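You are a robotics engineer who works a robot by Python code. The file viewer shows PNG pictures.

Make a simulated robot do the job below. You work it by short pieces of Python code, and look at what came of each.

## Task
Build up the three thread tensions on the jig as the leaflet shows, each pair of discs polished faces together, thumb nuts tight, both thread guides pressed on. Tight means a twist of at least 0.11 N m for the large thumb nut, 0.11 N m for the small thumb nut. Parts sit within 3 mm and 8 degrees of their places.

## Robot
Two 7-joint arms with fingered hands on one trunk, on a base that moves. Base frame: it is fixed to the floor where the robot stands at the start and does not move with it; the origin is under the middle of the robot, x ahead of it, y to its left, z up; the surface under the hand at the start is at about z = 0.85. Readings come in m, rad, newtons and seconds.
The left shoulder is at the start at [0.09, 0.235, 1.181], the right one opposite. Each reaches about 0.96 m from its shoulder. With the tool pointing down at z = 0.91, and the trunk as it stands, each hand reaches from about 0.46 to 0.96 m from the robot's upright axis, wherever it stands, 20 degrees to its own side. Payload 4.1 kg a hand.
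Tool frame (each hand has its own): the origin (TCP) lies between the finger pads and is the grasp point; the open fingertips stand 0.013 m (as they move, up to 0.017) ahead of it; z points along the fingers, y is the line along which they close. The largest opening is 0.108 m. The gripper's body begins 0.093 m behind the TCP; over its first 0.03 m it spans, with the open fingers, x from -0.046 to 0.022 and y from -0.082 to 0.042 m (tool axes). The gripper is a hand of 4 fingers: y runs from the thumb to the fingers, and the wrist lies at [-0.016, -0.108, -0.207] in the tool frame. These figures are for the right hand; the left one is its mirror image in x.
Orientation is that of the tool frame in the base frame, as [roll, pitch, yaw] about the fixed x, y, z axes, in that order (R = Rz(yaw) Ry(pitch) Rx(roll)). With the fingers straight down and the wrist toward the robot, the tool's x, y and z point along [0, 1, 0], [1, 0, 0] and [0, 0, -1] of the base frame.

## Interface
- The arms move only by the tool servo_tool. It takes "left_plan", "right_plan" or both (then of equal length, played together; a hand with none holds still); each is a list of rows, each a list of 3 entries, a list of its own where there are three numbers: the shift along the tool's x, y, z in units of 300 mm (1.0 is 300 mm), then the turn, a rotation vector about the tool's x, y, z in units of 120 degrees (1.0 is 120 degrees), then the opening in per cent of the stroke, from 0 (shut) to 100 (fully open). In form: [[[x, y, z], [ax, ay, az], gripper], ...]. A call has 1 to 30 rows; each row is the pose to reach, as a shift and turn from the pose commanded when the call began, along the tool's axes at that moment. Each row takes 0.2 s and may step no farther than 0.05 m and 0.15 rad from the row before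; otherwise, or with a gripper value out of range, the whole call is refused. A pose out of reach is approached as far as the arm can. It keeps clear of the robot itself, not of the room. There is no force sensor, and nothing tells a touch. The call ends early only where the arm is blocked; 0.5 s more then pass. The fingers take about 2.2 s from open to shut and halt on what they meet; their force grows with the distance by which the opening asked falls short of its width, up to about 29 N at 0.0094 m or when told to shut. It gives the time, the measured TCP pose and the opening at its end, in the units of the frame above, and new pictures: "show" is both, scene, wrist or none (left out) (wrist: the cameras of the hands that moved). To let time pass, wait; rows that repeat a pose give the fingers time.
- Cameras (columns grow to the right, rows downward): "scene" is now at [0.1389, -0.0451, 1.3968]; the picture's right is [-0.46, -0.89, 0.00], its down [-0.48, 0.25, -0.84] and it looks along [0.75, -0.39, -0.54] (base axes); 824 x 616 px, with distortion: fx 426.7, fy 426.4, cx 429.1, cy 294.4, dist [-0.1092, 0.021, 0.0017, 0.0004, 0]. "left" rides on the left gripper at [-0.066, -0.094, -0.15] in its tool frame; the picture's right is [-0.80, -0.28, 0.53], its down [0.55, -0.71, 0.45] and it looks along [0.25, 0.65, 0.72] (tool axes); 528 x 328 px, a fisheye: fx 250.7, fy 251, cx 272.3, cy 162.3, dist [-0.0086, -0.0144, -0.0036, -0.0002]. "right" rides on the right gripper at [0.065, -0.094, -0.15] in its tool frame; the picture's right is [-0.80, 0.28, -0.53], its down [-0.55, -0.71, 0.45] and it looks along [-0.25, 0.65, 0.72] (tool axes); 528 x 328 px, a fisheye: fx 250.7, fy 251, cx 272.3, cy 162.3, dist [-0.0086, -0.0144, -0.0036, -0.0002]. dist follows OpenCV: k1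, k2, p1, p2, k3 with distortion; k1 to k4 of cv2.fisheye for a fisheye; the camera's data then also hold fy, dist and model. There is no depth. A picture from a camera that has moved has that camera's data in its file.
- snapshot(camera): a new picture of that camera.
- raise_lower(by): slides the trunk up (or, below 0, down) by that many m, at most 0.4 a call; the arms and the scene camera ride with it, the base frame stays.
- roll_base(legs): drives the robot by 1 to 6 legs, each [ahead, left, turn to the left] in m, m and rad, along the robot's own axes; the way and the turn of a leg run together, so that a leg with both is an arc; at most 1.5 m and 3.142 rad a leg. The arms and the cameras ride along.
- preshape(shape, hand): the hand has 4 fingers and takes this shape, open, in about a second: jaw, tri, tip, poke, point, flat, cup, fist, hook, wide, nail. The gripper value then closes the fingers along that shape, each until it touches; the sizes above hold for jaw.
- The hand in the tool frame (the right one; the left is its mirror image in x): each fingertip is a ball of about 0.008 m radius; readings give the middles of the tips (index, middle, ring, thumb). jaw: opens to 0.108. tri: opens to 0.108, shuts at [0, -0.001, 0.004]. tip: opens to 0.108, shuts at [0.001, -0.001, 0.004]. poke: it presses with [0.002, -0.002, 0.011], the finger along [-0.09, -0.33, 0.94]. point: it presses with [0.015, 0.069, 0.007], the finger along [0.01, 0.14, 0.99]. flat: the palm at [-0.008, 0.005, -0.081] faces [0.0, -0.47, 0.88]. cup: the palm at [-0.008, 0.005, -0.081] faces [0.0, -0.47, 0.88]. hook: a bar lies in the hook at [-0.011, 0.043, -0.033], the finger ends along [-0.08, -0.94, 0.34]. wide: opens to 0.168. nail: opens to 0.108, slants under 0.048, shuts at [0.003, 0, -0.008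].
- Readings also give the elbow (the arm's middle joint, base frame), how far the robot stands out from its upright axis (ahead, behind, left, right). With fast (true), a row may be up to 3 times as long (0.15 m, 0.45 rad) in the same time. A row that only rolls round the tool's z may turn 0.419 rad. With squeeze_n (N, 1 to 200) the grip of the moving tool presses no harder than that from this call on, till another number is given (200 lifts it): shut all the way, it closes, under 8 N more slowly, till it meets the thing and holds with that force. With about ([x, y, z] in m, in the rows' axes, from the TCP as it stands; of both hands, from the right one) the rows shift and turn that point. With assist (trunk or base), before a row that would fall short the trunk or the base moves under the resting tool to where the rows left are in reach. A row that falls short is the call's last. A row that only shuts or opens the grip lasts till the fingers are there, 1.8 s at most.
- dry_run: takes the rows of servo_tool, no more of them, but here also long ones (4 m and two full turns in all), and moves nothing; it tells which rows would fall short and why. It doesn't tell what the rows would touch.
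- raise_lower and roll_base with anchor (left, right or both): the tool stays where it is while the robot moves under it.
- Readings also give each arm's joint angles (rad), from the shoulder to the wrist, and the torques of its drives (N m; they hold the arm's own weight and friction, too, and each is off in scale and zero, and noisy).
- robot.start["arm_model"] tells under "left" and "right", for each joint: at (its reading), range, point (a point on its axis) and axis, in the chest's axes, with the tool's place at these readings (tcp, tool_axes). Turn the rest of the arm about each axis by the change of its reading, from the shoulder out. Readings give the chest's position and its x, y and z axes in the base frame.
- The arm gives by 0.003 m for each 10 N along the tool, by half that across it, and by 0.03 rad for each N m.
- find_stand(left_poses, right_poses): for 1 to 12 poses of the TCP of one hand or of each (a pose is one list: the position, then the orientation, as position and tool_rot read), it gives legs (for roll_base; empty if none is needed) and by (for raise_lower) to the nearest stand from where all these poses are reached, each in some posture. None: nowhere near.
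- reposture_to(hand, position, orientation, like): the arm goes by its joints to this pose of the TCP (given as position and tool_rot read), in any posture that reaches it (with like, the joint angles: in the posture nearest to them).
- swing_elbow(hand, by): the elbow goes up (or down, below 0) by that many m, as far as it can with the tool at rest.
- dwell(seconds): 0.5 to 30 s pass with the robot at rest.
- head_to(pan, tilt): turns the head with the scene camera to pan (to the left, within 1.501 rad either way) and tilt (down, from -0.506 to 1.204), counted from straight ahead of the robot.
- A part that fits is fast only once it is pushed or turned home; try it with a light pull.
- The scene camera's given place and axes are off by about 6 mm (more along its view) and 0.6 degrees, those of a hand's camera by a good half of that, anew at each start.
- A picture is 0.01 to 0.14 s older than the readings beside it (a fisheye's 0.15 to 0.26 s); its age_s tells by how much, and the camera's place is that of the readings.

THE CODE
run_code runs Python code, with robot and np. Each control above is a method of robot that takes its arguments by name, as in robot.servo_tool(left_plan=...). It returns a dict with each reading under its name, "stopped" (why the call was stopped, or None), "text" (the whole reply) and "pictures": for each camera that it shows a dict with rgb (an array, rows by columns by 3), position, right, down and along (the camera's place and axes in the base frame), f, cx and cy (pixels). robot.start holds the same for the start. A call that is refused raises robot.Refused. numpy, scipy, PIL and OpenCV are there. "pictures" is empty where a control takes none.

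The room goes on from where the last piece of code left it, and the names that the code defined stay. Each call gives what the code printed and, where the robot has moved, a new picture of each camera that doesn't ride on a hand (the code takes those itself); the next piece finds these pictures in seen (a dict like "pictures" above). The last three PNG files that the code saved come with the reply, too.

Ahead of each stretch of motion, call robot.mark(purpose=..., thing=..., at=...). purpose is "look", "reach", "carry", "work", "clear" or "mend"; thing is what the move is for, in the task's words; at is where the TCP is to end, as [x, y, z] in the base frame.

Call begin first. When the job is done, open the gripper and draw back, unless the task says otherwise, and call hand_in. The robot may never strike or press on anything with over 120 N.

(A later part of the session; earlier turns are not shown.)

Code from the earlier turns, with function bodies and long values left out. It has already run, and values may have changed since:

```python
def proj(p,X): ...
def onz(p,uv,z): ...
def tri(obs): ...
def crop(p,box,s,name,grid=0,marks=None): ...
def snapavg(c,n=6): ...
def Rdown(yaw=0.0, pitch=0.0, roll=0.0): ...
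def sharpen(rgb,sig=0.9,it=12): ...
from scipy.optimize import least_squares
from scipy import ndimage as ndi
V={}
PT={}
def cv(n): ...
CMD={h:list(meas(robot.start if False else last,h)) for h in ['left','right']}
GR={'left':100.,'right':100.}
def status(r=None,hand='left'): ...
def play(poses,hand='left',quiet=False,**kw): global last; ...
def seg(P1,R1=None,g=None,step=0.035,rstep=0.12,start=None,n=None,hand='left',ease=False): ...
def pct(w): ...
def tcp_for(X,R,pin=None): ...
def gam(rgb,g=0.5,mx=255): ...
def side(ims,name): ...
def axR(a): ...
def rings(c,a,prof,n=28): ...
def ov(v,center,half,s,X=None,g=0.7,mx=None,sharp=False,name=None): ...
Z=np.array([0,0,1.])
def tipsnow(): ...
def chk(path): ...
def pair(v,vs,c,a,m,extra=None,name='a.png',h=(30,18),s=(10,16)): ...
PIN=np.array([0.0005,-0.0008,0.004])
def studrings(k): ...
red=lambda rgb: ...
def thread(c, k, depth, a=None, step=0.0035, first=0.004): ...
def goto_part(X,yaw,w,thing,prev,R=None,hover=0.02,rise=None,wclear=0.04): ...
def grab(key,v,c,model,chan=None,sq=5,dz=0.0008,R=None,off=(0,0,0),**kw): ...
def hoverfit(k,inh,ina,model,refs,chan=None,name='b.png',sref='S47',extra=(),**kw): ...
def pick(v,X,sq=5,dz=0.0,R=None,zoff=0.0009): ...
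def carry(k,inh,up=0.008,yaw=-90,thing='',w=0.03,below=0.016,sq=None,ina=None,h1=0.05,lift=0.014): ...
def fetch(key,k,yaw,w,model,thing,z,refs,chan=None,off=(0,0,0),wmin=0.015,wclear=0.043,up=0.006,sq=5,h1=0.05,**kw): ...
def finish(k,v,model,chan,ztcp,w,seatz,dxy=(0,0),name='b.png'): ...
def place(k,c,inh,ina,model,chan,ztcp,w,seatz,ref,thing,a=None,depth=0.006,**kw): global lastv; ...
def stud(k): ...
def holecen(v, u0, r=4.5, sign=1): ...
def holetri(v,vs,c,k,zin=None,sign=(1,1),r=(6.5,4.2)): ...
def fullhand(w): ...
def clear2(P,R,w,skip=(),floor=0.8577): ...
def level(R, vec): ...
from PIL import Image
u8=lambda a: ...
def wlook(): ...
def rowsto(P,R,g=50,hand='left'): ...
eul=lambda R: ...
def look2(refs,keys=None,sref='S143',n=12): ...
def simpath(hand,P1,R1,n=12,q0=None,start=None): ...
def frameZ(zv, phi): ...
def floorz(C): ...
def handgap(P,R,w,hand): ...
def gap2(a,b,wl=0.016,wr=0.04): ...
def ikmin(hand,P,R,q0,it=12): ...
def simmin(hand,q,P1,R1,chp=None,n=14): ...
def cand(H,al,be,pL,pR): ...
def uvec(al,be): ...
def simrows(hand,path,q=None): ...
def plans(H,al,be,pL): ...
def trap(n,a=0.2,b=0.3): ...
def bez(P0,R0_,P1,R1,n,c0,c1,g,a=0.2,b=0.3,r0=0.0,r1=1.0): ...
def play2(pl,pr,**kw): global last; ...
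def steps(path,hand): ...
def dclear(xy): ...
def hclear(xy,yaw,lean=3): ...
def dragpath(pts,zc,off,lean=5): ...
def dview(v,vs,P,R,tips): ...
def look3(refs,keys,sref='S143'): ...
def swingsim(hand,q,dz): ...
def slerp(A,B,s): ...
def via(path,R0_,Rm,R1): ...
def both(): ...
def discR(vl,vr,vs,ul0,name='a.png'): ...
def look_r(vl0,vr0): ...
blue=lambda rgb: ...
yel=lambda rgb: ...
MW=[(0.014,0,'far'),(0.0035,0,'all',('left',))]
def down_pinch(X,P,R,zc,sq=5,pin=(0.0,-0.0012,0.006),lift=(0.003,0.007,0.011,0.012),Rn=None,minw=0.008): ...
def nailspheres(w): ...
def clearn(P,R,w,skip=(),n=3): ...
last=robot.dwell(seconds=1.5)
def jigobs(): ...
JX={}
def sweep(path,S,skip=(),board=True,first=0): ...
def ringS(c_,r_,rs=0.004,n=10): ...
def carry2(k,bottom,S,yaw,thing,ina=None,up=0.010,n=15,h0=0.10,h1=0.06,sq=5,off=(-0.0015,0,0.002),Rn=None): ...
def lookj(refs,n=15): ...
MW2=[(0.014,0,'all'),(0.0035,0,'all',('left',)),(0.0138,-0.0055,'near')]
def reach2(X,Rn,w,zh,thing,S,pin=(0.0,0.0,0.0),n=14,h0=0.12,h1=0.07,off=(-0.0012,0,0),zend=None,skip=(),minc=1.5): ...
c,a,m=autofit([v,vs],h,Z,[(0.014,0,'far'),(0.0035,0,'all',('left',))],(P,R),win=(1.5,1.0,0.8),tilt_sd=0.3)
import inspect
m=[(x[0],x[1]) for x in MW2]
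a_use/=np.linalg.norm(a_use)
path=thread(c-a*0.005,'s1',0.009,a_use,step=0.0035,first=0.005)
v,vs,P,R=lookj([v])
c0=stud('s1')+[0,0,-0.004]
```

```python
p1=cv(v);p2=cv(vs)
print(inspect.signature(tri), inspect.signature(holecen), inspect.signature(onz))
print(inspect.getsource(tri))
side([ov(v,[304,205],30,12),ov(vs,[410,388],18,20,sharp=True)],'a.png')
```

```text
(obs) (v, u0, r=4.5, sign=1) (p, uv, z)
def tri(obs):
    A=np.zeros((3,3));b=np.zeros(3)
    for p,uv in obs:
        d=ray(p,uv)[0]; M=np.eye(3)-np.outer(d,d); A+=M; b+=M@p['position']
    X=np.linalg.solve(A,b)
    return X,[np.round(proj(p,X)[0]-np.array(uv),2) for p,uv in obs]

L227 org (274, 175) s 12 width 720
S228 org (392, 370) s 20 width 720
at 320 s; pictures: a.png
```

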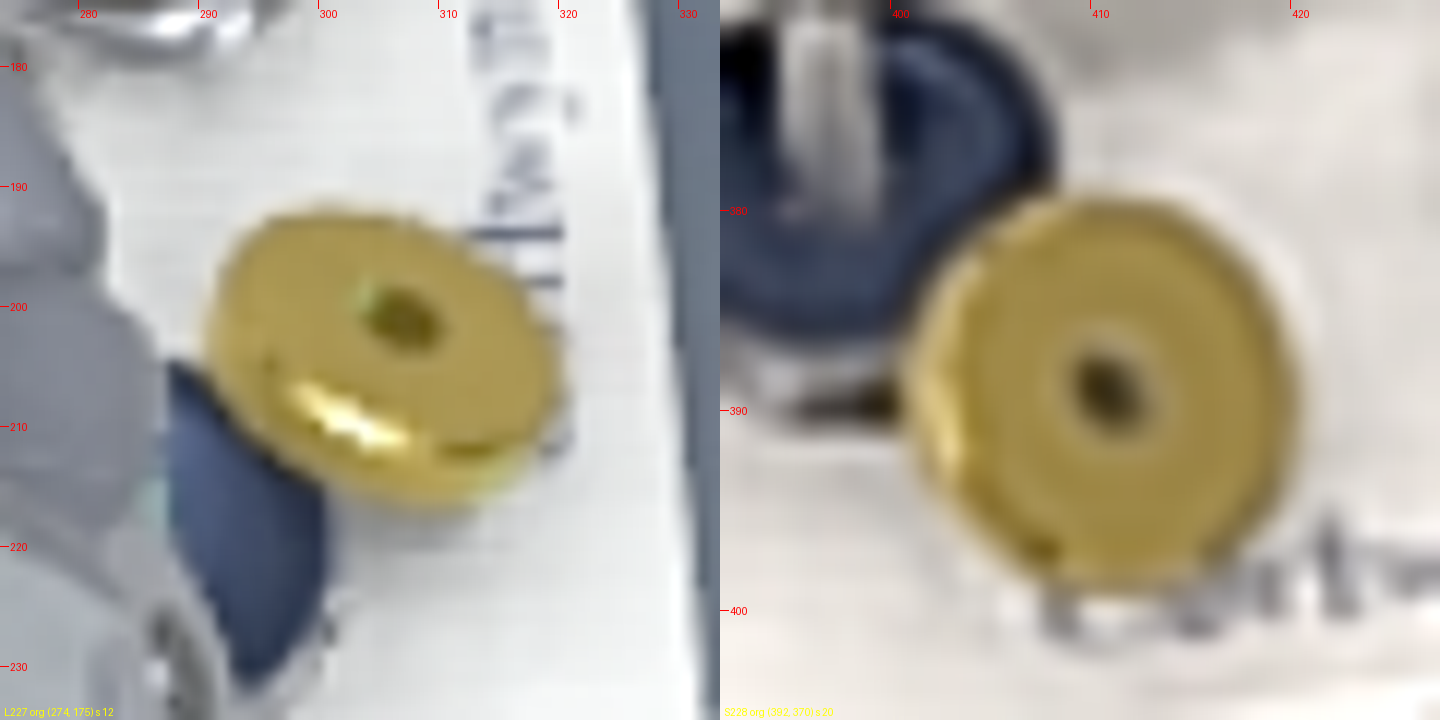

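```python
X,res=tri([(p1,(306.6,200.8)),(p2,(410.4,388.8))]); print(X,res, X-stud('s1'))
print([k for k in V][-40:])
ims=[]
for k in ['L219','L221','L223','L225']:
    if k in V and V[k]['cam']=='left':
        ims.append(ov(k,[281,205],30,8))
side(ims,'a.png')
print(last['left_fingertips'],P,R)
```

```text
[ 0.6494 -0.2639  0.8911] [array([0.38, 0.55]), array([ 0.29, -0.33])] [-0.0201 -0.0173 -0.0317]
['S189', 'L190', 'R191', 'S192', 'L193', 'R194', 'S195', 'L196', 'R197', 'S198', 'L199', 'S200', 'L201', 'S202', 'L203', 'S204', 'L205', 'S206', 'L207', 'S208', 'L209', 'S210', 'L211', 'S212', 'L213', 'S214', 'L215', 'S216', 'L217', 'S218', 'L219', 'S220', 'L221', 'S222', 'L223', 'S224', 'L225', 'S226', 'L227', 'S228']
L219 org (251, 175) s 8 width 480
L221 org (251, 175) s 8 width 480
L223 org (251, 175) s 8 width 480
L225 org (251, 175) s 8 width 480
[[-0.0028, 0.007, -0.0073], [0.0094, -0.0045, -0.0558], [0.0272, -0.0078, -0.0645], [-0.0021, -0.0056, -0.009]] [ 0.6725 -0.244   0.9192] [[ 0.8321  0.3515 -0.4291]
 [ 0.3396 -0.9345 -0.1069]
 [-0.4386 -0.0567 -0.8969]]
at 320 s; pictures: a.png
```

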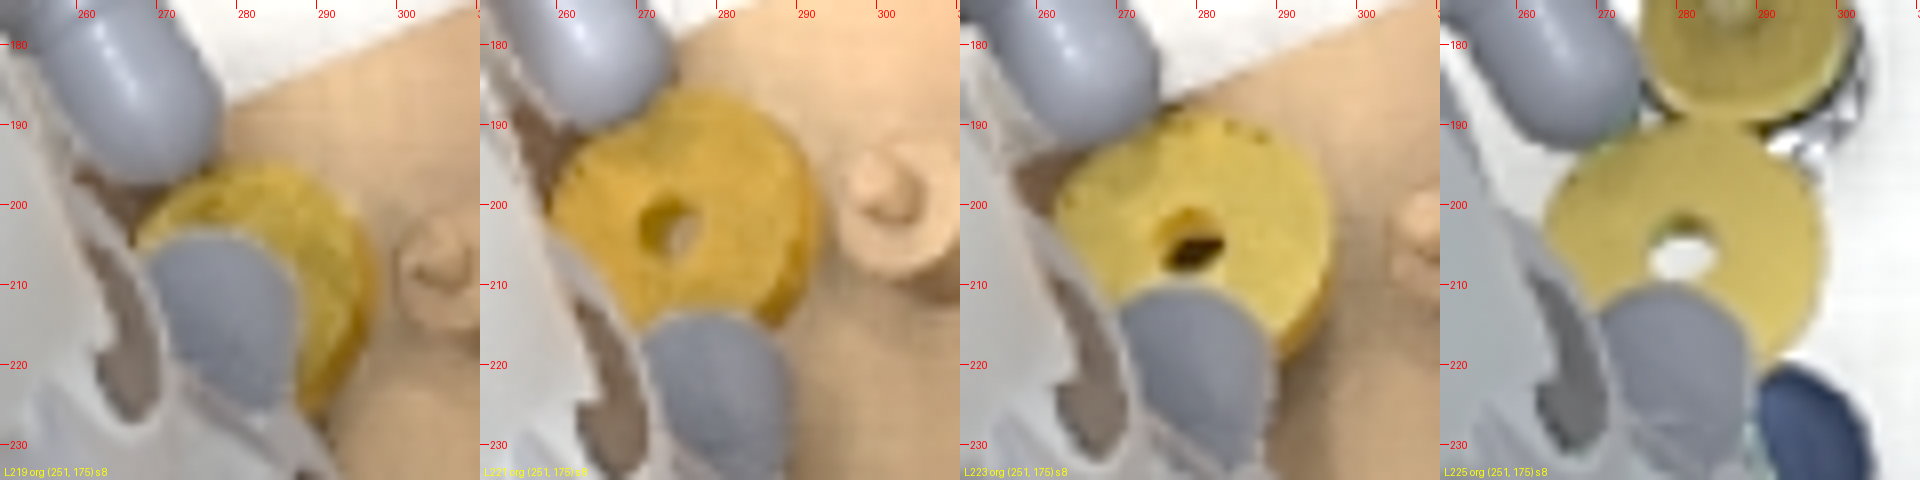

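```python
from scipy.spatial import ConvexHull
def outline(vv,cen,rad,chan=yel,n=72,rmin=0.5,rmax=1.5):
    p=cv(vv); I=chan(p['rgb']); I=I.reshape(I.shape[0],I.shape[1],-1)[...,0].astype(float)
    pts=[]
    for t in np.linspace(0,2*np.pi,n,endpoint=False):
        s=np.arange(rad*rmin,rad*rmax,0.1); q=np.array(cen)+s[:,None]*[np.cos(t),np.sin(t)]
        pr=ndi.map_coordinates(I,[q[:,1],q[:,0]],order=3)
        g=-(pr[6:]-pr[:-6]); k=g.argmax(); pts.append(q[k+3])
    return np.array(pts)
O1=outline(v,(305.3,204),13.5,rmin=0.7,rmax=1.3); O2=outline(vs,(410,388.7),10,rmin=0.75,rmax=1.25)
def sil(p,c,a,prof):
    U=proj(p,rings(c,a,prof,64)); return ConvexHull(U).equations
def fitsil(prof,c0,a0,hole):
    def f(x):
        c=x[:3];a=np.r_[x[3:5],1];a/=np.linalg.norm(a);res=[]
        for p,O,h in ((p1,O1,hole[0]),(p2,O2,hole[1])):
            E=sil(p,c,a,prof); res.append((O@E[:,:2].T+E[:,2]).max(1)/0.3); res.append((proj(p,c)[0]-h)/0.2)
        return np.concatenate(res)
    s=least_squares(f,np.r_[c0,np.array(a0[:2])/a0[2]],x_scale=[.001]*3+[.05]*2,loss='soft_l1')
    a=np.r_[s.x[3:5],1];a/=np.linalg.norm(a); print(s.x[:3],a,np.degrees(np.arccos(a[2])),s.cost,s.fun[72:74]*.2,s.fun[-2:]*.2); return s.x[:3],a
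hole=((306.6,200.8),(410.4,388.8))
PU=[(0.014,0),(0.014,-0.0045),(0.013,-0.0062),(0.0105,-0.0075)]
PF=[(0.0105,0),(0.013,-0.0013),(0.014,-0.003),(0.014,-0.0075)]
ims=[]
for prof in (PU,PF):
    cc,aa=fitsil(prof,X,[-0.4,-0.35,0.85],hole)
    Xr=np.r_[rings(cc,aa,prof,40),rings(cc,aa,[(0.0035,0)],20)]
    ims+= [ov(v,[304,205],20,12,Xr),ov(vs,[410,388],14,17,Xr,sharp=True)]
side(ims,'a.png')
```

```text
[ 0.6499 -0.2646  0.8893] [-0.3053 -0.4131  0.858 ] 30.910391938189726 61.44400372329948 [-0.1951  0.7989] [0.8115 0.0504]
L227 org (284, 185) s 12 width 480
S228 org (396, 374) s 17 width 476
[ 0.6494 -0.2657  0.8908] [-0.3146 -0.4122  0.8551] 31.233470074616783 65.34296605047336 [ 0.3534 -1.0906] [ 1.5964 -0.3433]
L227 org (284, 185) s 12 width 480
S228 org (396, 374) s 17 width 476
at 320 s; pictures: a.png
```

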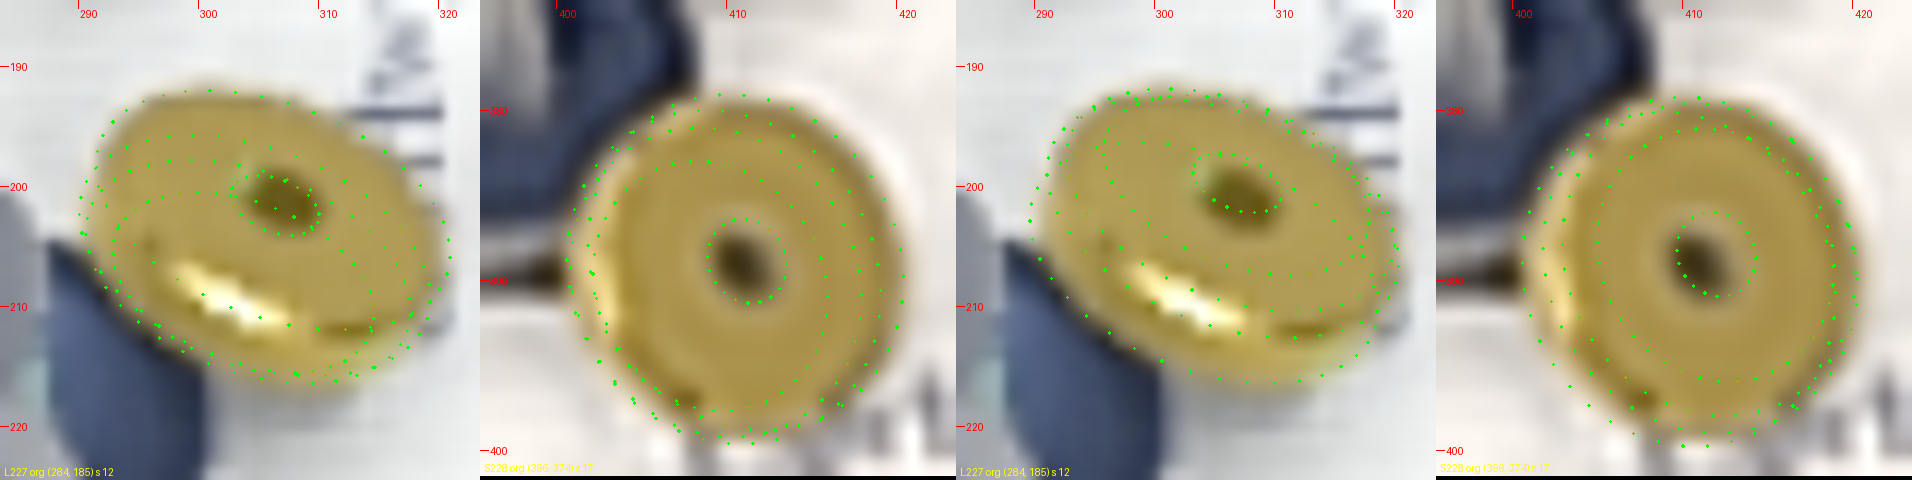

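```python
s2c=np.r_[stud('s2')[:2],0.8945]
row1=[ov(v,s2c,22,11),ov(vs,s2c,14,17,sharp=True),ov('L211',s2c,26,9),ov('S226',[0.6686,-0.2484,0.9382],14,17,sharp=True)]
side(row1,'a.png')
print({k:PT[k] for k in PT if k[0]=='w'})
row2=[ov(k,PT['wL1'],22,11) for k in ('L142','L144','L199','L217')]
side(row2,'b.png')
row3=[ov(k,PT['wL2'],22,11) for k in ('L142','L144','L199','L203')]
side(row3,'c.png')
```

```text
L227 org (261, 137) s 11 width 484
S228 org (426, 357) s 17 width 476
L211 org (273, 195) s 9 width 468
S226 org (382, 343) s 17 width 476
{'wL1': array([ 0.9111, -0.1355,  0.865 ]), 'wL2': array([ 0.8492, -0.1865,  0.8654]), 'wS': array([ 0.9548, -0.1508,  0.8653])}
L142 org (357, 209) s 11 width 484
L144 org (352, 185) s 11 width 484
L199 org (271, 196) s 11 width 484
L217 org (204, 263) s 11 width 484
L142 org (400, 116) s 11 width 484
L144 org (384, 76) s 11 width 484
L199 org (313, 117) s 11 width 484
L203 org (329, 114) s 11 width 484
at 320 s; pictures: a.png, b.png, c.png
```

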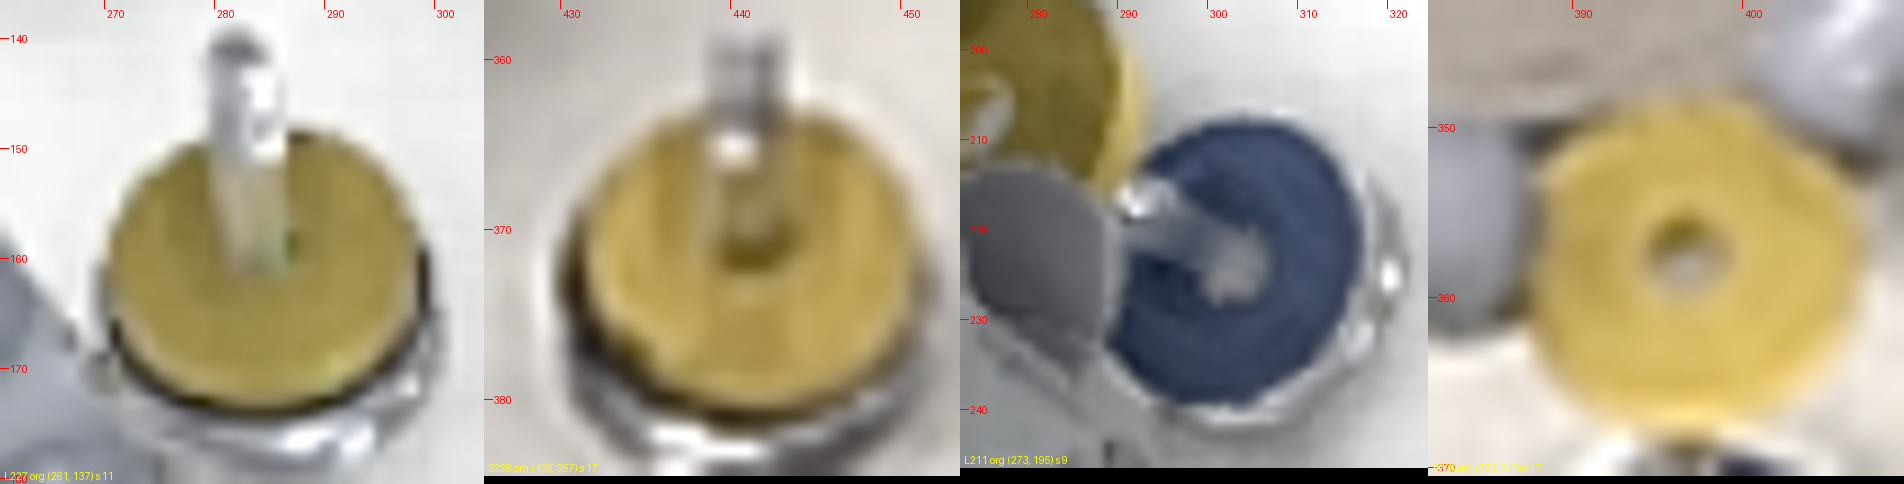

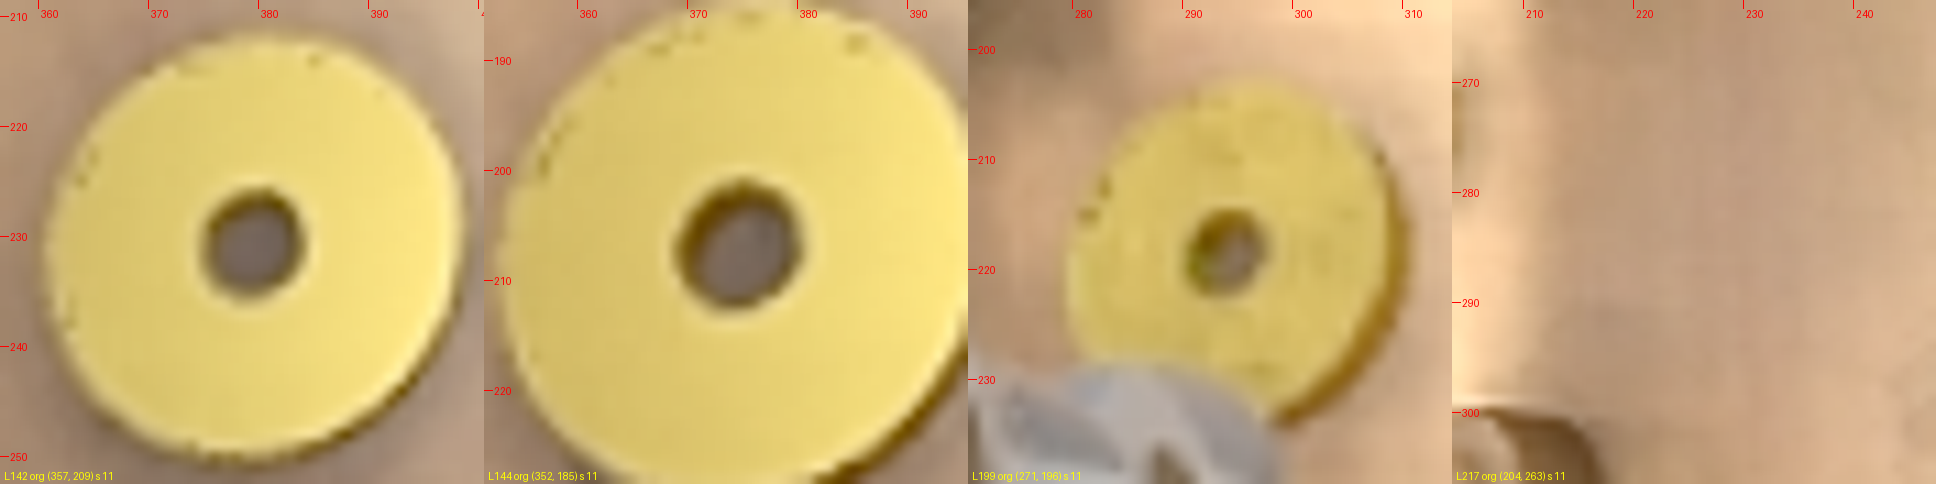

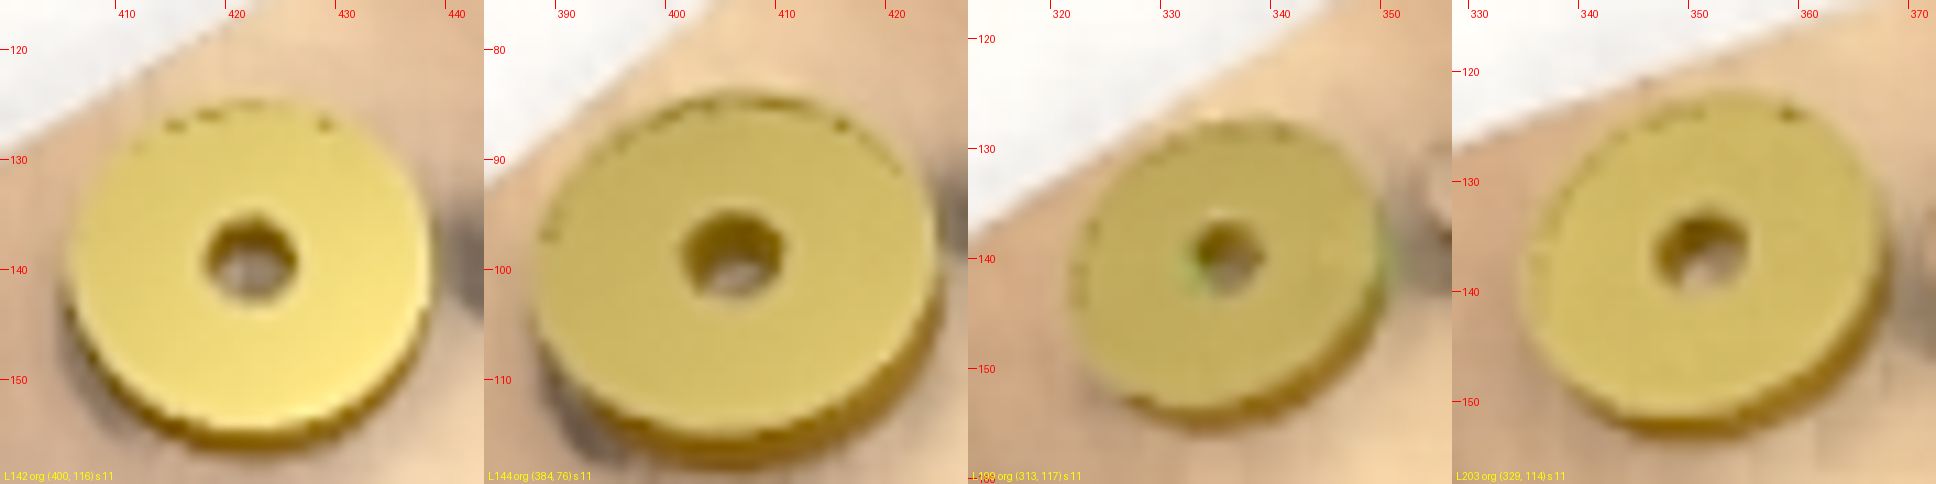

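```python
p=snapavg('scene',30)
rgb=p['rgb']
im=crop(gam(sharpen(rgb,0.8,3),1.0,255),(488,214,592,290),14,None,10); im.save('a.png')
ims=[Image.fromarray(u8(V[k]['rgb'])) for k in ('R0','R1','R136')]
side(ims,'b.png')
pr=snapavg('right',10); Image.fromarray(u8(pr['rgb'])).resize((1056,656),Image.LANCZOS).save('c.png')
```

```text
at 320 s; pictures: a.png, b.png, c.png
```

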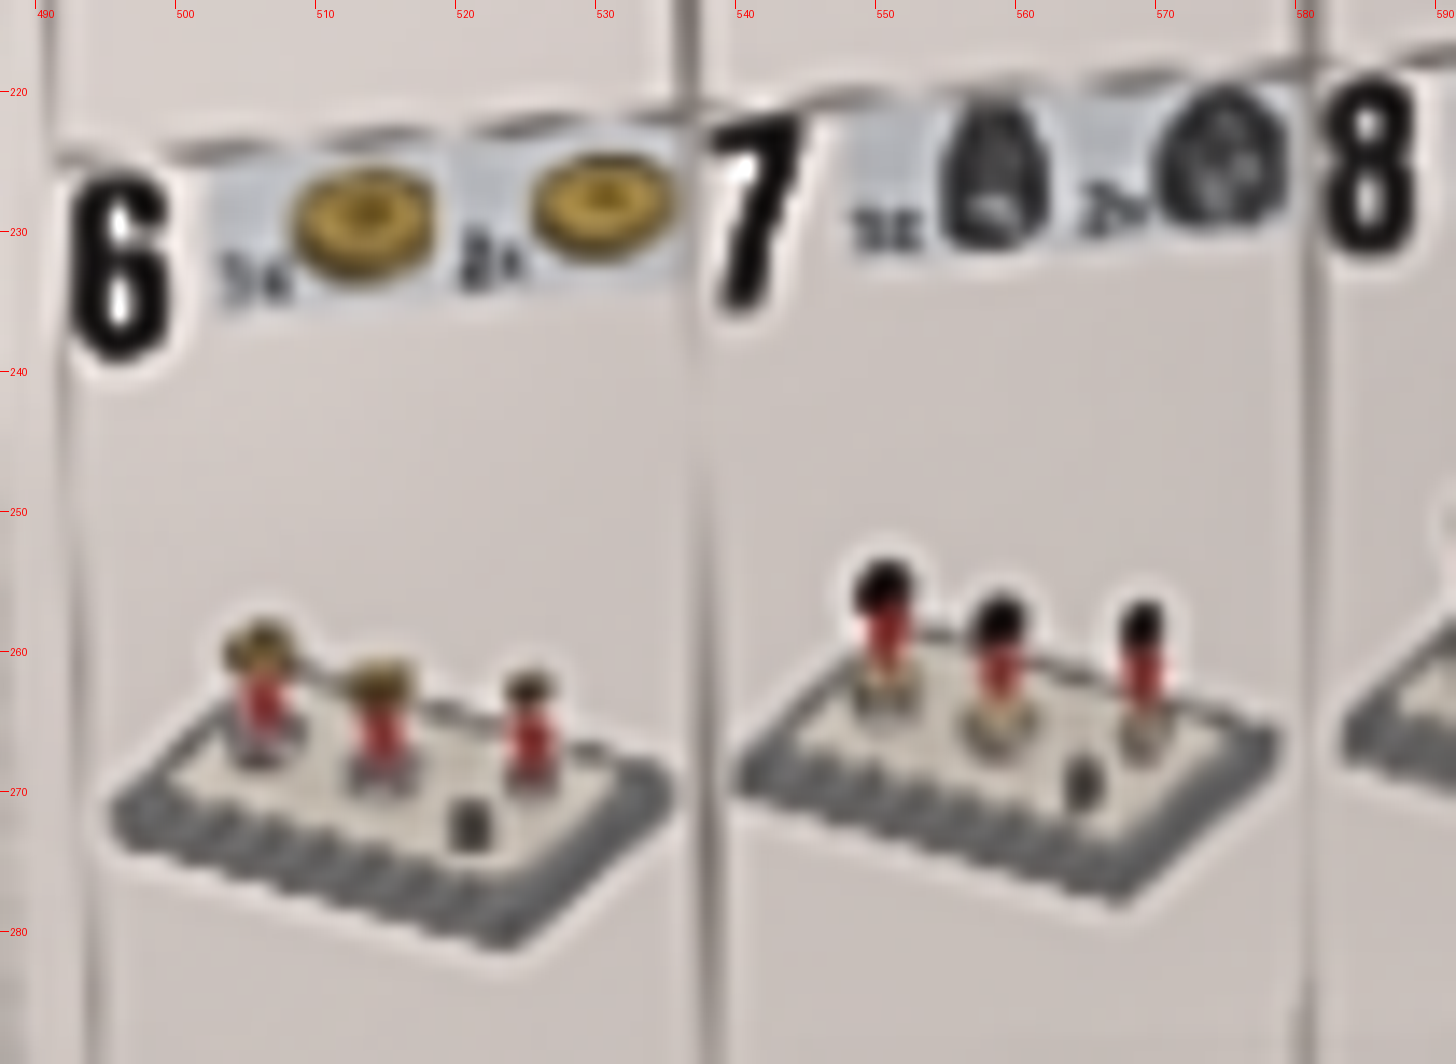

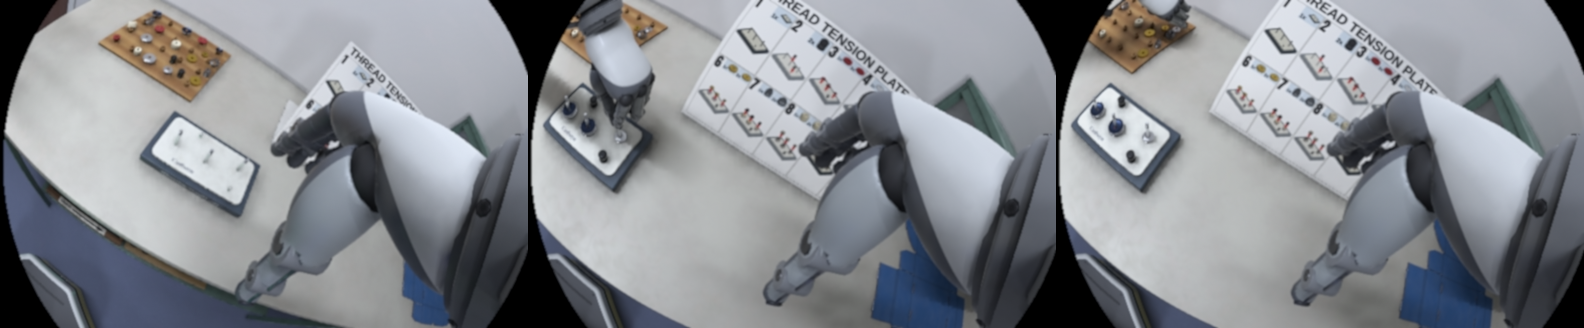

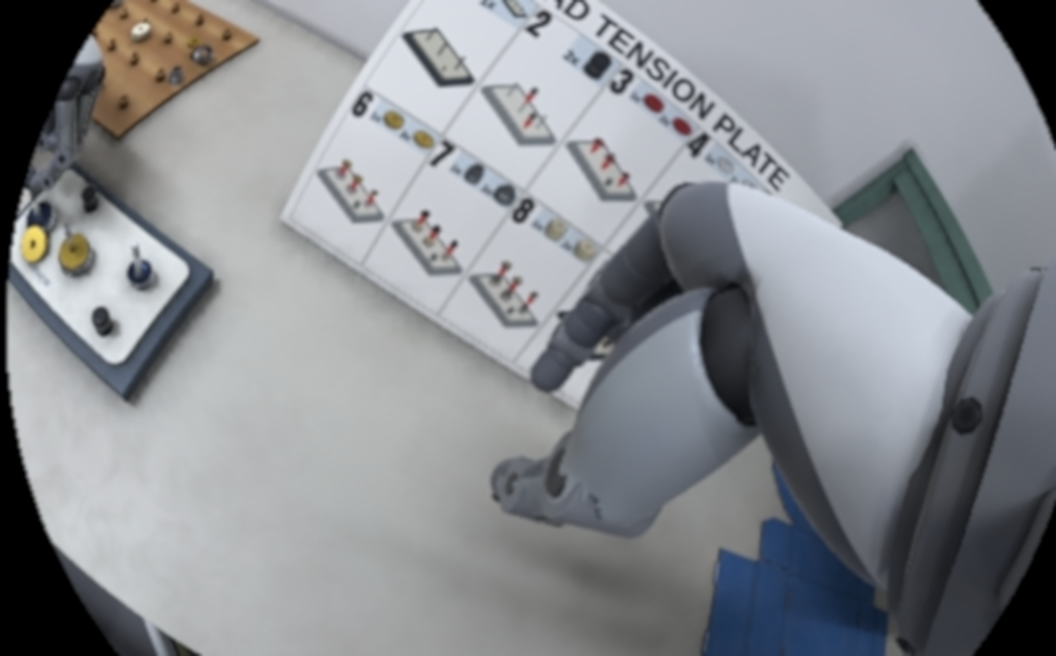

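```python
def fitsil2(c0,a0,hole):
    def f(x):
        c=x[:3];a=np.r_[x[3:5],1];a/=np.linalg.norm(a);res=[];r_,t=x[5:7]
        prof=[(r_-0.0007,0),(r_,-0.0007),(r_,-t+0.0007),(r_-0.0007,-t)]
        for p,O,h in ((p1,O1,hole[0]),(p2,O2,hole[1])):
            E=sil(p,c,a,prof); res.append((O@E[:,:2].T+E[:,2]).max(1)/0.3); res.append((proj(p,c)[0]-h)/0.2)
        res.append([(r_-0.0138)/0.0005,(t-0.0065)/0.001])
        return np.concatenate(res)
    s=least_squares(f,np.r_[c0,np.array(a0[:2])/a0[2],0.0138,0.0065],x_scale=[.001]*3+[.05]*2+[.001]*2,loss='soft_l1')
    a=np.r_[s.x[3:5],1];a/=np.linalg.norm(a); r_,t=s.x[5:7]; prof=[(r_-0.0007,0),(r_,-0.0007),(r_,-t+0.0007),(r_-0.0007,-t)]
    Xr=rings(s.x[:3],a,prof,90)
    print(s.x,a,np.degrees(np.arccos(a[2])),s.cost,'lowest',Xr[:,2].min(),'nearest s1',np.linalg.norm(Xr[:,:2]-stud('s1')[:2],axis=1).min()); return s.x[:3],a,prof
cc,aa,prof=fitsil2(X,[-0.4,-0.35,0.85],hole)
Xr=np.r_[rings(cc,aa,prof,40),rings(cc,aa,[(0.0035,0)],20)]
side([ov(v,[304,205],20,16,Xr),ov(vs,[410,388],14,22,Xr,sharp=True)],'a.png')
print(JX,PIN)
```

```text
[ 0.6498 -0.2647  0.8897 -0.3568 -0.4083  0.0135  0.0063] [-0.3136 -0.3589  0.8791] 28.46711269851433 23.719996656370533 lowest 0.8781058690209995 nearest s1 0.012170957860383922
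L227 org (284, 185) s 16 width 640
S228 org (396, 374) s 22 width 616
{} [ 0.0005 -0.0008  0.004 ]
at 320 s; pictures: a.png
```

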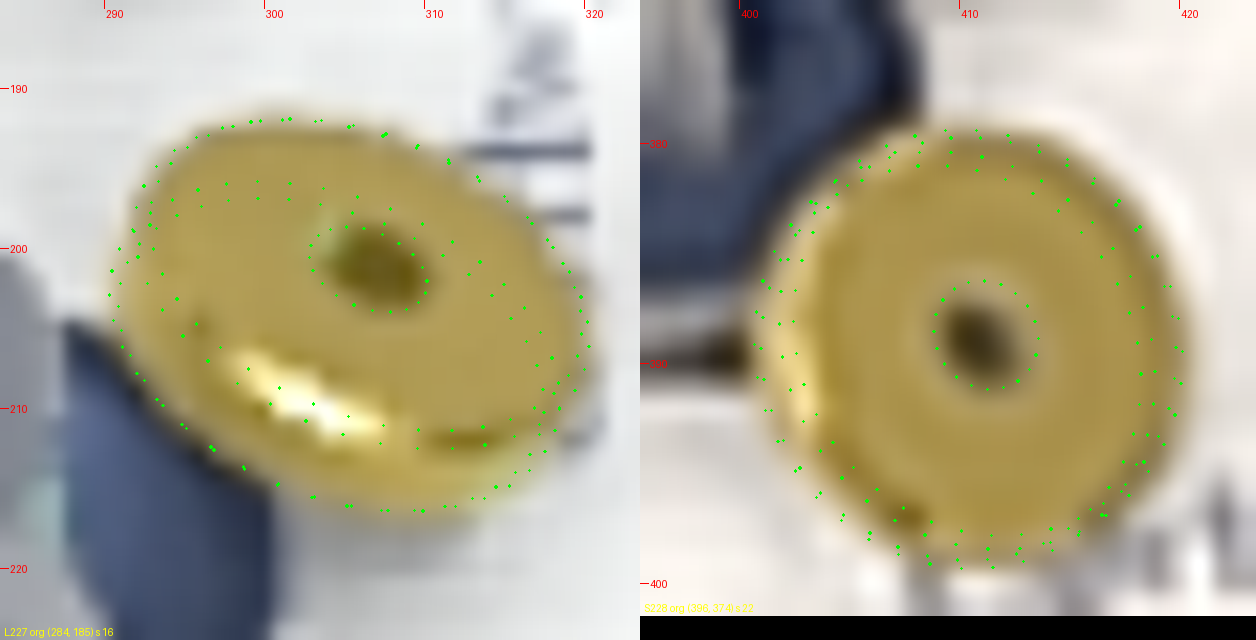

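```python
wc=cc-aa*0.00315; wa=aa.copy()
yaw=np.degrees(np.arctan2(aa[0],-aa[1])); print(wc,yaw)
def Rfor(a,yaw): return axR(a)@Rdown(yaw)
pinW=np.array([0,-0.0012,0.0035])
JX['w2']=(stud('s2')[:2],0.0138,0.895)
def clearj(P,R,S,skip=(),n=4):
    C=P+S[:,:3]@R.T; res={}
    for k,(xy,r,z) in jigobs().items():
        if k in skip: continue
        dh=np.maximum(np.linalg.norm(C[:,:2]-xy,axis=1)-r,0); dz=np.maximum(C[:,2]-z,0); res[k]=(np.hypot(dh,dz)-S[:,3]).min()
    res['plate']=(C[:,2]-S[:,3]).min()-0.8775
    return [(k,round(float(x)*1000,1)) for k,x in sorted(res.items(),key=lambda t:t[1])[:n]]
for yw in (-31,-41,-51):
  for f in (1,0.6):
    a_=wa*f+Z*(1-f); a_/=np.linalg.norm(a_); Rn=Rfor(a_,yw); T=tcp_for(wc,Rn,pinW)
    path=seg(T+[0,0,0.06],Rn,n=12)+seg(T,Rn,start=(T+[0,0,0.06],Rn,0),n=3)
    res=simrows('left',path)
    print(yw,f,T,clearj(T,Rn,fullhand(0.036)),clearj(T,Rn,fullhand(0.022),n=2),np.round(res[1:5],2),res[0].round(2))
```

```text
[ 0.6508 -0.2635  0.887 ] -41.145584839630104
-31 1 [ 0.6507 -0.2654  0.8901] [('s2', -0.3), ('plate', -0.2), ('d2', 1.9), ('w2', 3.3)] [('plate', 0.4), ('s2', 2.1)] [0.   0.06 0.12 1.1 ] [ 1.31  0.46 -1.68  2.36  0.38 -1.89  1.44]
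-31 0.6 [ 0.6511 -0.2649  0.8904] [('plate', 0.7), ('d2', 3.6), ('w2', 5.2), ('s2', 5.8)] [('plate', 1.0), ('d1', 3.4)] [0.   0.06 0.13 1.09] [ 1.25  0.56 -1.57  2.39  0.43 -1.72  1.43]
-41 1 [ 0.6506 -0.2656  0.89  ] [('s2', -3.5), ('d2', -3.5), ('w2', -1.9), ('plate', 1.1)] [('d2', -0.1), ('s2', -0.0)] [0.   0.07 0.14 1.1 ] [ 1.31  0.51 -1.65  2.37  0.42 -1.76  1.27]
-41 0.6 [ 0.651  -0.2651  0.8903] [('d2', -1.7), ('w2', -0.2), ('s2', 0.5), ('plate', 1.0)] [('plate', 1.0), ('d2', 1.7)] [0.   0.06 0.12 1.09] [ 1.23  0.61 -1.54  2.39  0.46 -1.59  1.25]
-51 1 [ 0.6505 -0.2657  0.8899] [('d2', -7.2), ('w2', -5.6), ('s2', -2.2), ('plate', -1.2)] [('d2', -3.4), ('w2', -2.7)] [0.   0.07 0.14 1.11] [ 1.31  0.55 -1.62  2.38  0.47 -1.64  1.1 ]
-51 0.6 [ 0.6509 -0.2652  0.8903] [('d2', -5.6), ('w2', -4.5), ('s2', -2.4), ('plate', -0.4)] [('d2', -1.3), ('w2', -0.5)] [0.   0.07 0.13 1.09] [ 1.22  0.65 -1.5   2.39  0.53 -1.47  1.06]
at 320 s; pictures: none, as the robot has not moved
```

```python
a_=wa*0.7+Z*0.3; a_/=np.linalg.norm(a_); Rn=Rfor(a_,-33); T=tcp_for(wc,Rn,pinW)
print(T,clearj(T,Rn,fullhand(0.033)))
off=np.array([-0.0015,0.0003,0.0008])
H=T-off+[0,0,0.058]
P0,R0_=CMD['left']
path=[(P0+[0.001,0,0.008],R0_,0)]
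path+=bez(P0+[0.001,0,0.008],R0_,H,Rn,9,np.array([0,0,0.025]),np.array([0.005,0.005,0.004]),0,a=0.15,b=0.3,r0=0.1,r1=1.0)
print(steps(path,'left'),sweep(path,nailspheres(0.0),board=False,first=1),np.round(simrows('left',path)[1:5],2),chk(path))
print(clearj(H,Rn,fullhand(0.108)))
```

```text
[ 0.651  -0.2651  0.8903] [('plate', 0.8), ('d2', 2.4), ('s2', 3.3), ('w2', 4.1)]
10 every row is in reach
(0.008, 0.16) [('s1', 6.3), ('d1', 31.9), ('g1', 40.7), ('s2', 40.8)] [0.   0.07 0.07 1.12] True
[('s2', 31.6), ('g1', 45.4), ('w2', 47.9), ('d2', 48.1)]
at 320 s; pictures: scene
```

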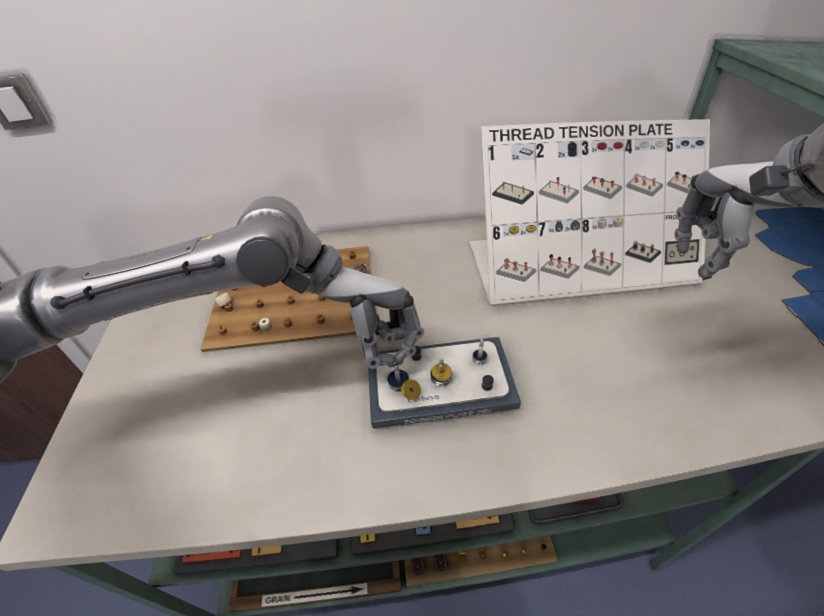

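```python
path=[(P0+[0.001,0,0.008],R0_,0)]
path+=bez(P0+[0.001,0,0.008],R0_,H,Rn,11,np.array([0,0,0.025]),np.array([0.005,0.005,0.004]),0,a=0.15,b=0.3,r0=0.1,r1=1.0)
assert steps(path,'left')[1]<0.15
robot.mark(purpose='mend',thing='large brass washer that fell on the plate',at=T.tolist())
r=play(path)
r=robot.preshape(shape='tip',hand='left'); last=r; GR['left']=100; status(r)
g=pct(0.033); H2=T-off+[0,0,0.018]-Rn[:,2]*0.004
path=[(H+(H2-H)*s,Rn,g) for s in (0.03,0.08,0.15,0.24,0.35,0.48,0.62,0.78,0.92,1,1)]
print(sweep(path[6:],fullhand(0.033),board=False,first=1))
r=play(path)
v,vs,P,R=lookj(['L225','L227','L211'])
tips=P+np.array(last['left_fingertips'])[[0,3]]@R.T; print(tips)
Xr=np.r_[rings(cc,aa,prof,40),rings(cc,aa,[(0.0035,0)],20)]
side([ov(v,cc,45,8,Xr),ov(vs,cc,28,13,Xr,sharp=True)],'a.png')
```

```text
t=323.2 P=[ 0.6515 -0.2662  0.948 ] yaw=-33.6 dP(mm)=[-1.  -0.8  0.5] dR(mrad)=[-2.  2. -2.] w=0.0002 stopped=None
  tips [[-0.0028, 0.007, -0.0073], [0.0088, -0.0023, -0.062], [0.0267, -0.0067, -0.0699], [-0.0026, -0.0047, -0.0099]] 
  q [1.335, 0.564, -1.477, 2.454, 0.564, -1.803, 1.396] elbow [0.6373, 0.0744, 1.127] tau [13.76, 1.73, 8.28, 2.05, -1.21, -0.52, 0.2]
t=324.1 P=[ 0.6515 -0.2663  0.9479] yaw=-33.6 dP(mm)=[-1.  -0.9  0.4] dR(mrad)=[ 0.  2. -1.] w=0.1012 stopped=None
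  tips [[0.0, 0.0568, 0.0036], [0.0093, -0.0036, -0.0514], [0.0273, -0.0069, -0.0609], [0.007, -0.0578, 0.003]] 
  q [1.337, 0.564, -1.477, 2.454, 0.565, -1.803, 1.395] elbow [0.6373, 0.0744, 1.127] tau [12.87, 2.47, 8.47, 1.89, -1.22, -0.48, 0.24]
[('s2', 9.8), ('d2', 12.0), ('w2', 12.9), ('d1', 14.1)]
t=326.7 P=[ 0.6495 -0.2666  0.9113] yaw=-33.6 dP(mm)=[-2.1 -0.2  0. ] dR(mrad)=[ 0.  2. -1.] w=0.0333 stopped=None
  tips [[-0.0002, 0.0242, 0.0036], [0.0103, -0.0038, -0.0513], [0.0268, -0.0087, -0.0597], [0.0015, -0.025, 0.0031]] 
  q [1.3, 0.548, -1.55, 2.423, 0.482, -1.775, 1.408] elbow [0.6277, 0.0745, 1.1018] tau [12.86, 2.14, 8.92, 2.16, -1.26, -0.34, 0.18]
view L229
L229 dv [-1.  -0.1  0.1  0.6  0.1 -1.3] res {'tn': [-0.4, 0.1], 'kFR': [0.7, -0.0], 'kFL': [0.0, -0.1]}
view S230
tcp [ 0.649  -0.267   0.9124] [-2.5 -0.6  1.2]
[[ 0.6699 -0.2797  0.9101]
 [ 0.6297 -0.2512  0.9089]]
L229 org (251, 168) s 8 width 720
S230 org (382, 359) s 13 width 728
at 327 s; pictures: scene, a.png
```

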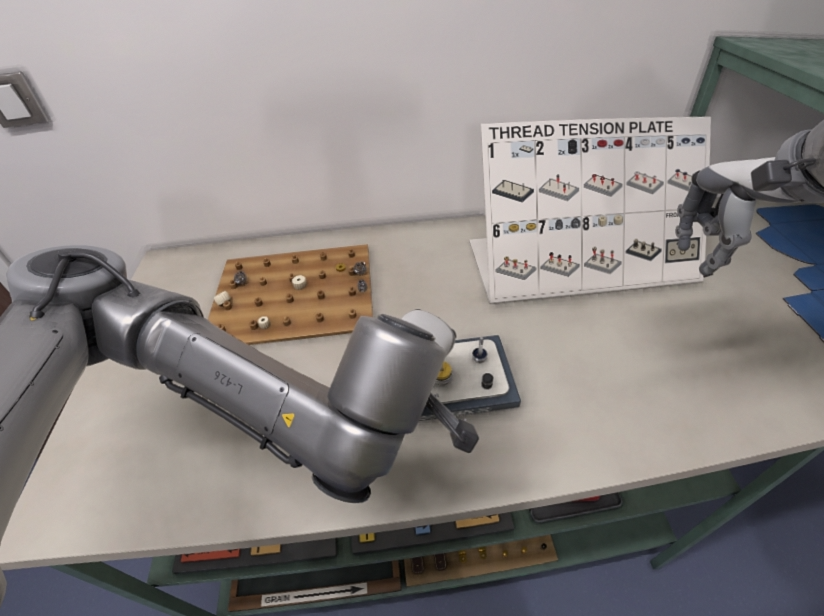

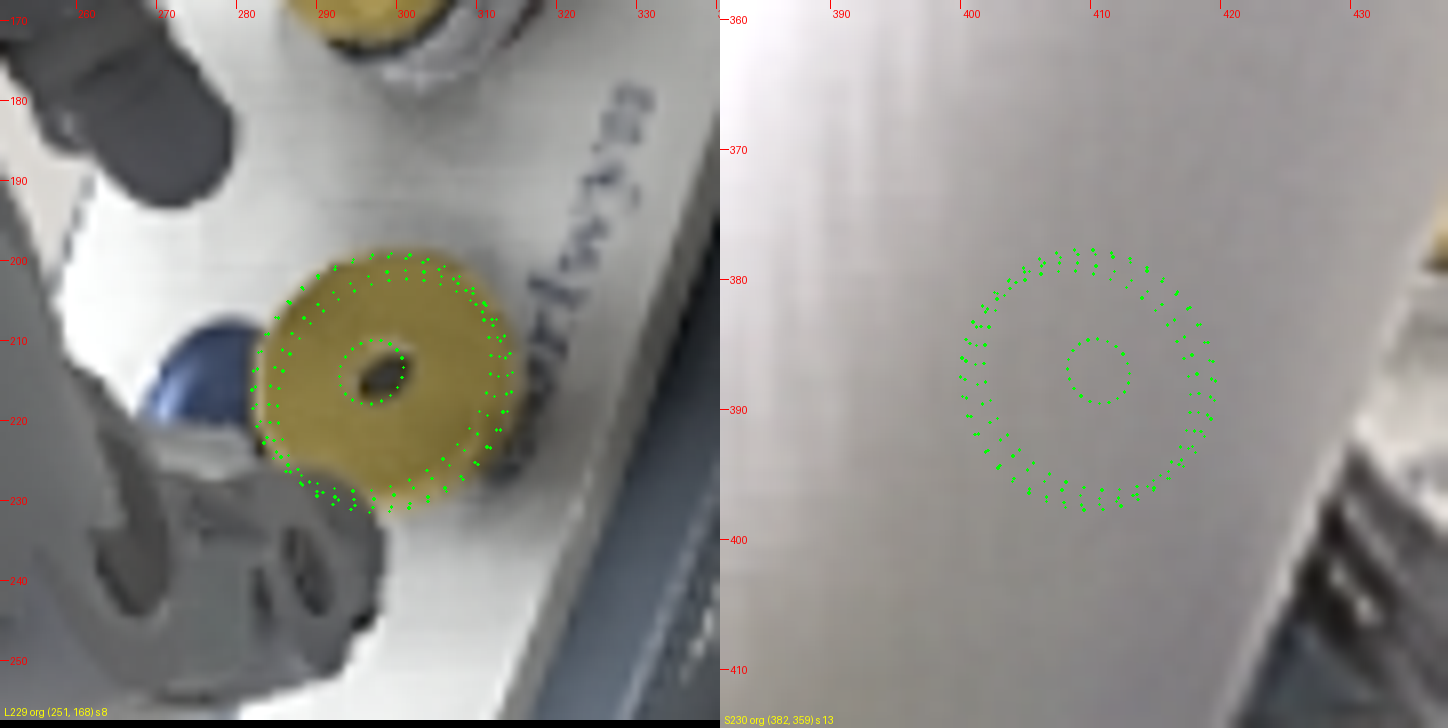

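```python
O3=outline(v,(298.6,215),16.5,rmin=0.8,rmax=1.2); p3=cv(v)
ang=np.degrees(np.linspace(0,2*np.pi,72,endpoint=False)); O3=O3[(ang<85)|(ang>155)]
def f(x):
    E=sil(p3,cc+np.r_[x[:2],0],aa,[(r_*x[2],z_) for r_,z_ in prof]); return (O3@E[:,:2].T+E[:,2]).max(1)/0.3
s=least_squares(f,[0,0,1],x_scale=[.001,.001,.05],loss='soft_l1'); print(s.x,s.cost)
wc2=wc+np.r_[s.x[:2],0]
Rc=CMD['left'][1]; offv=P-CMD['left'][0]
tipmid=np.array(last['left_fingertips'])[[0,3]].mean(0); print(tipmid)
pin=np.array([0.0003,-0.0008,0.003])
T=tcp_for(wc2,R,pin); print(T,clearj(T,R,fullhand(0.033)))
Tc=T-offv; Tc[2]=T[2]-0.0008; print(Tc,CMD['left'][0])
g=GR['left']
path=seg(Tc,Rc,n=5,ease=True); print(sweep([(p_[0]+offv,p_[1],g) for p_ in path],fullhand(0.033),board=False,first=1))
r=play(path+[(Tc,Rc,g),(Tc,Rc,0)],squeeze_n=6)
v,vs,P,R=lookj(['L229'])
side([ov(v,cc,45,10,Xr)],'a.png')
```

```text
[-0.0004 -0.0004  1.0241] 8.208542825371486
[ 0.0006 -0.0004  0.0033]
[ 0.6502 -0.2654  0.8897] [('plate', 0.2), ('d2', 1.7), ('s2', 2.8), ('w2', 3.4)]
[ 0.6528 -0.2647  0.8889] [ 0.6516 -0.2664  0.9113]
[('d2', 2.0), ('s2', 3.0), ('w2', 3.7), ('d1', 7.3)]
t=328.6 P=[ 0.6507 -0.2652  0.8903] yaw=-33.5 dP(mm)=[-2.1 -0.5  1.4] dR(mrad)=[ 3.  4. -0.] w=0.0169 stopped=None
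  tips [[-0.0005, 0.0175, 0.0055], [0.0103, -0.0038, -0.0513], [0.0268, -0.0087, -0.0597], [0.0009, -0.0228, 0.0041]] 
  q [1.272, 0.546, -1.595, 2.393, 0.431, -1.744, 1.41] elbow [0.6299, 0.0744, 1.0923] tau [11.99, 0.89, 6.09, 0.97, -0.55, -0.07, 0.18]
view L231
L231 dv [-0.9 -0.8 -1.5  0.4  0.3 -0.9] res {'kFR': [0.1, -0.1], 'kFL': [-0.1, -0.1], 'p2t': [0.0, 0.2]}
view S232
tcp [ 0.6503 -0.2649  0.8917] [-2.5 -0.1  2.8]
L231 org (234, 163) s 10 width 900
at 329 s; pictures: scene, a.png
```

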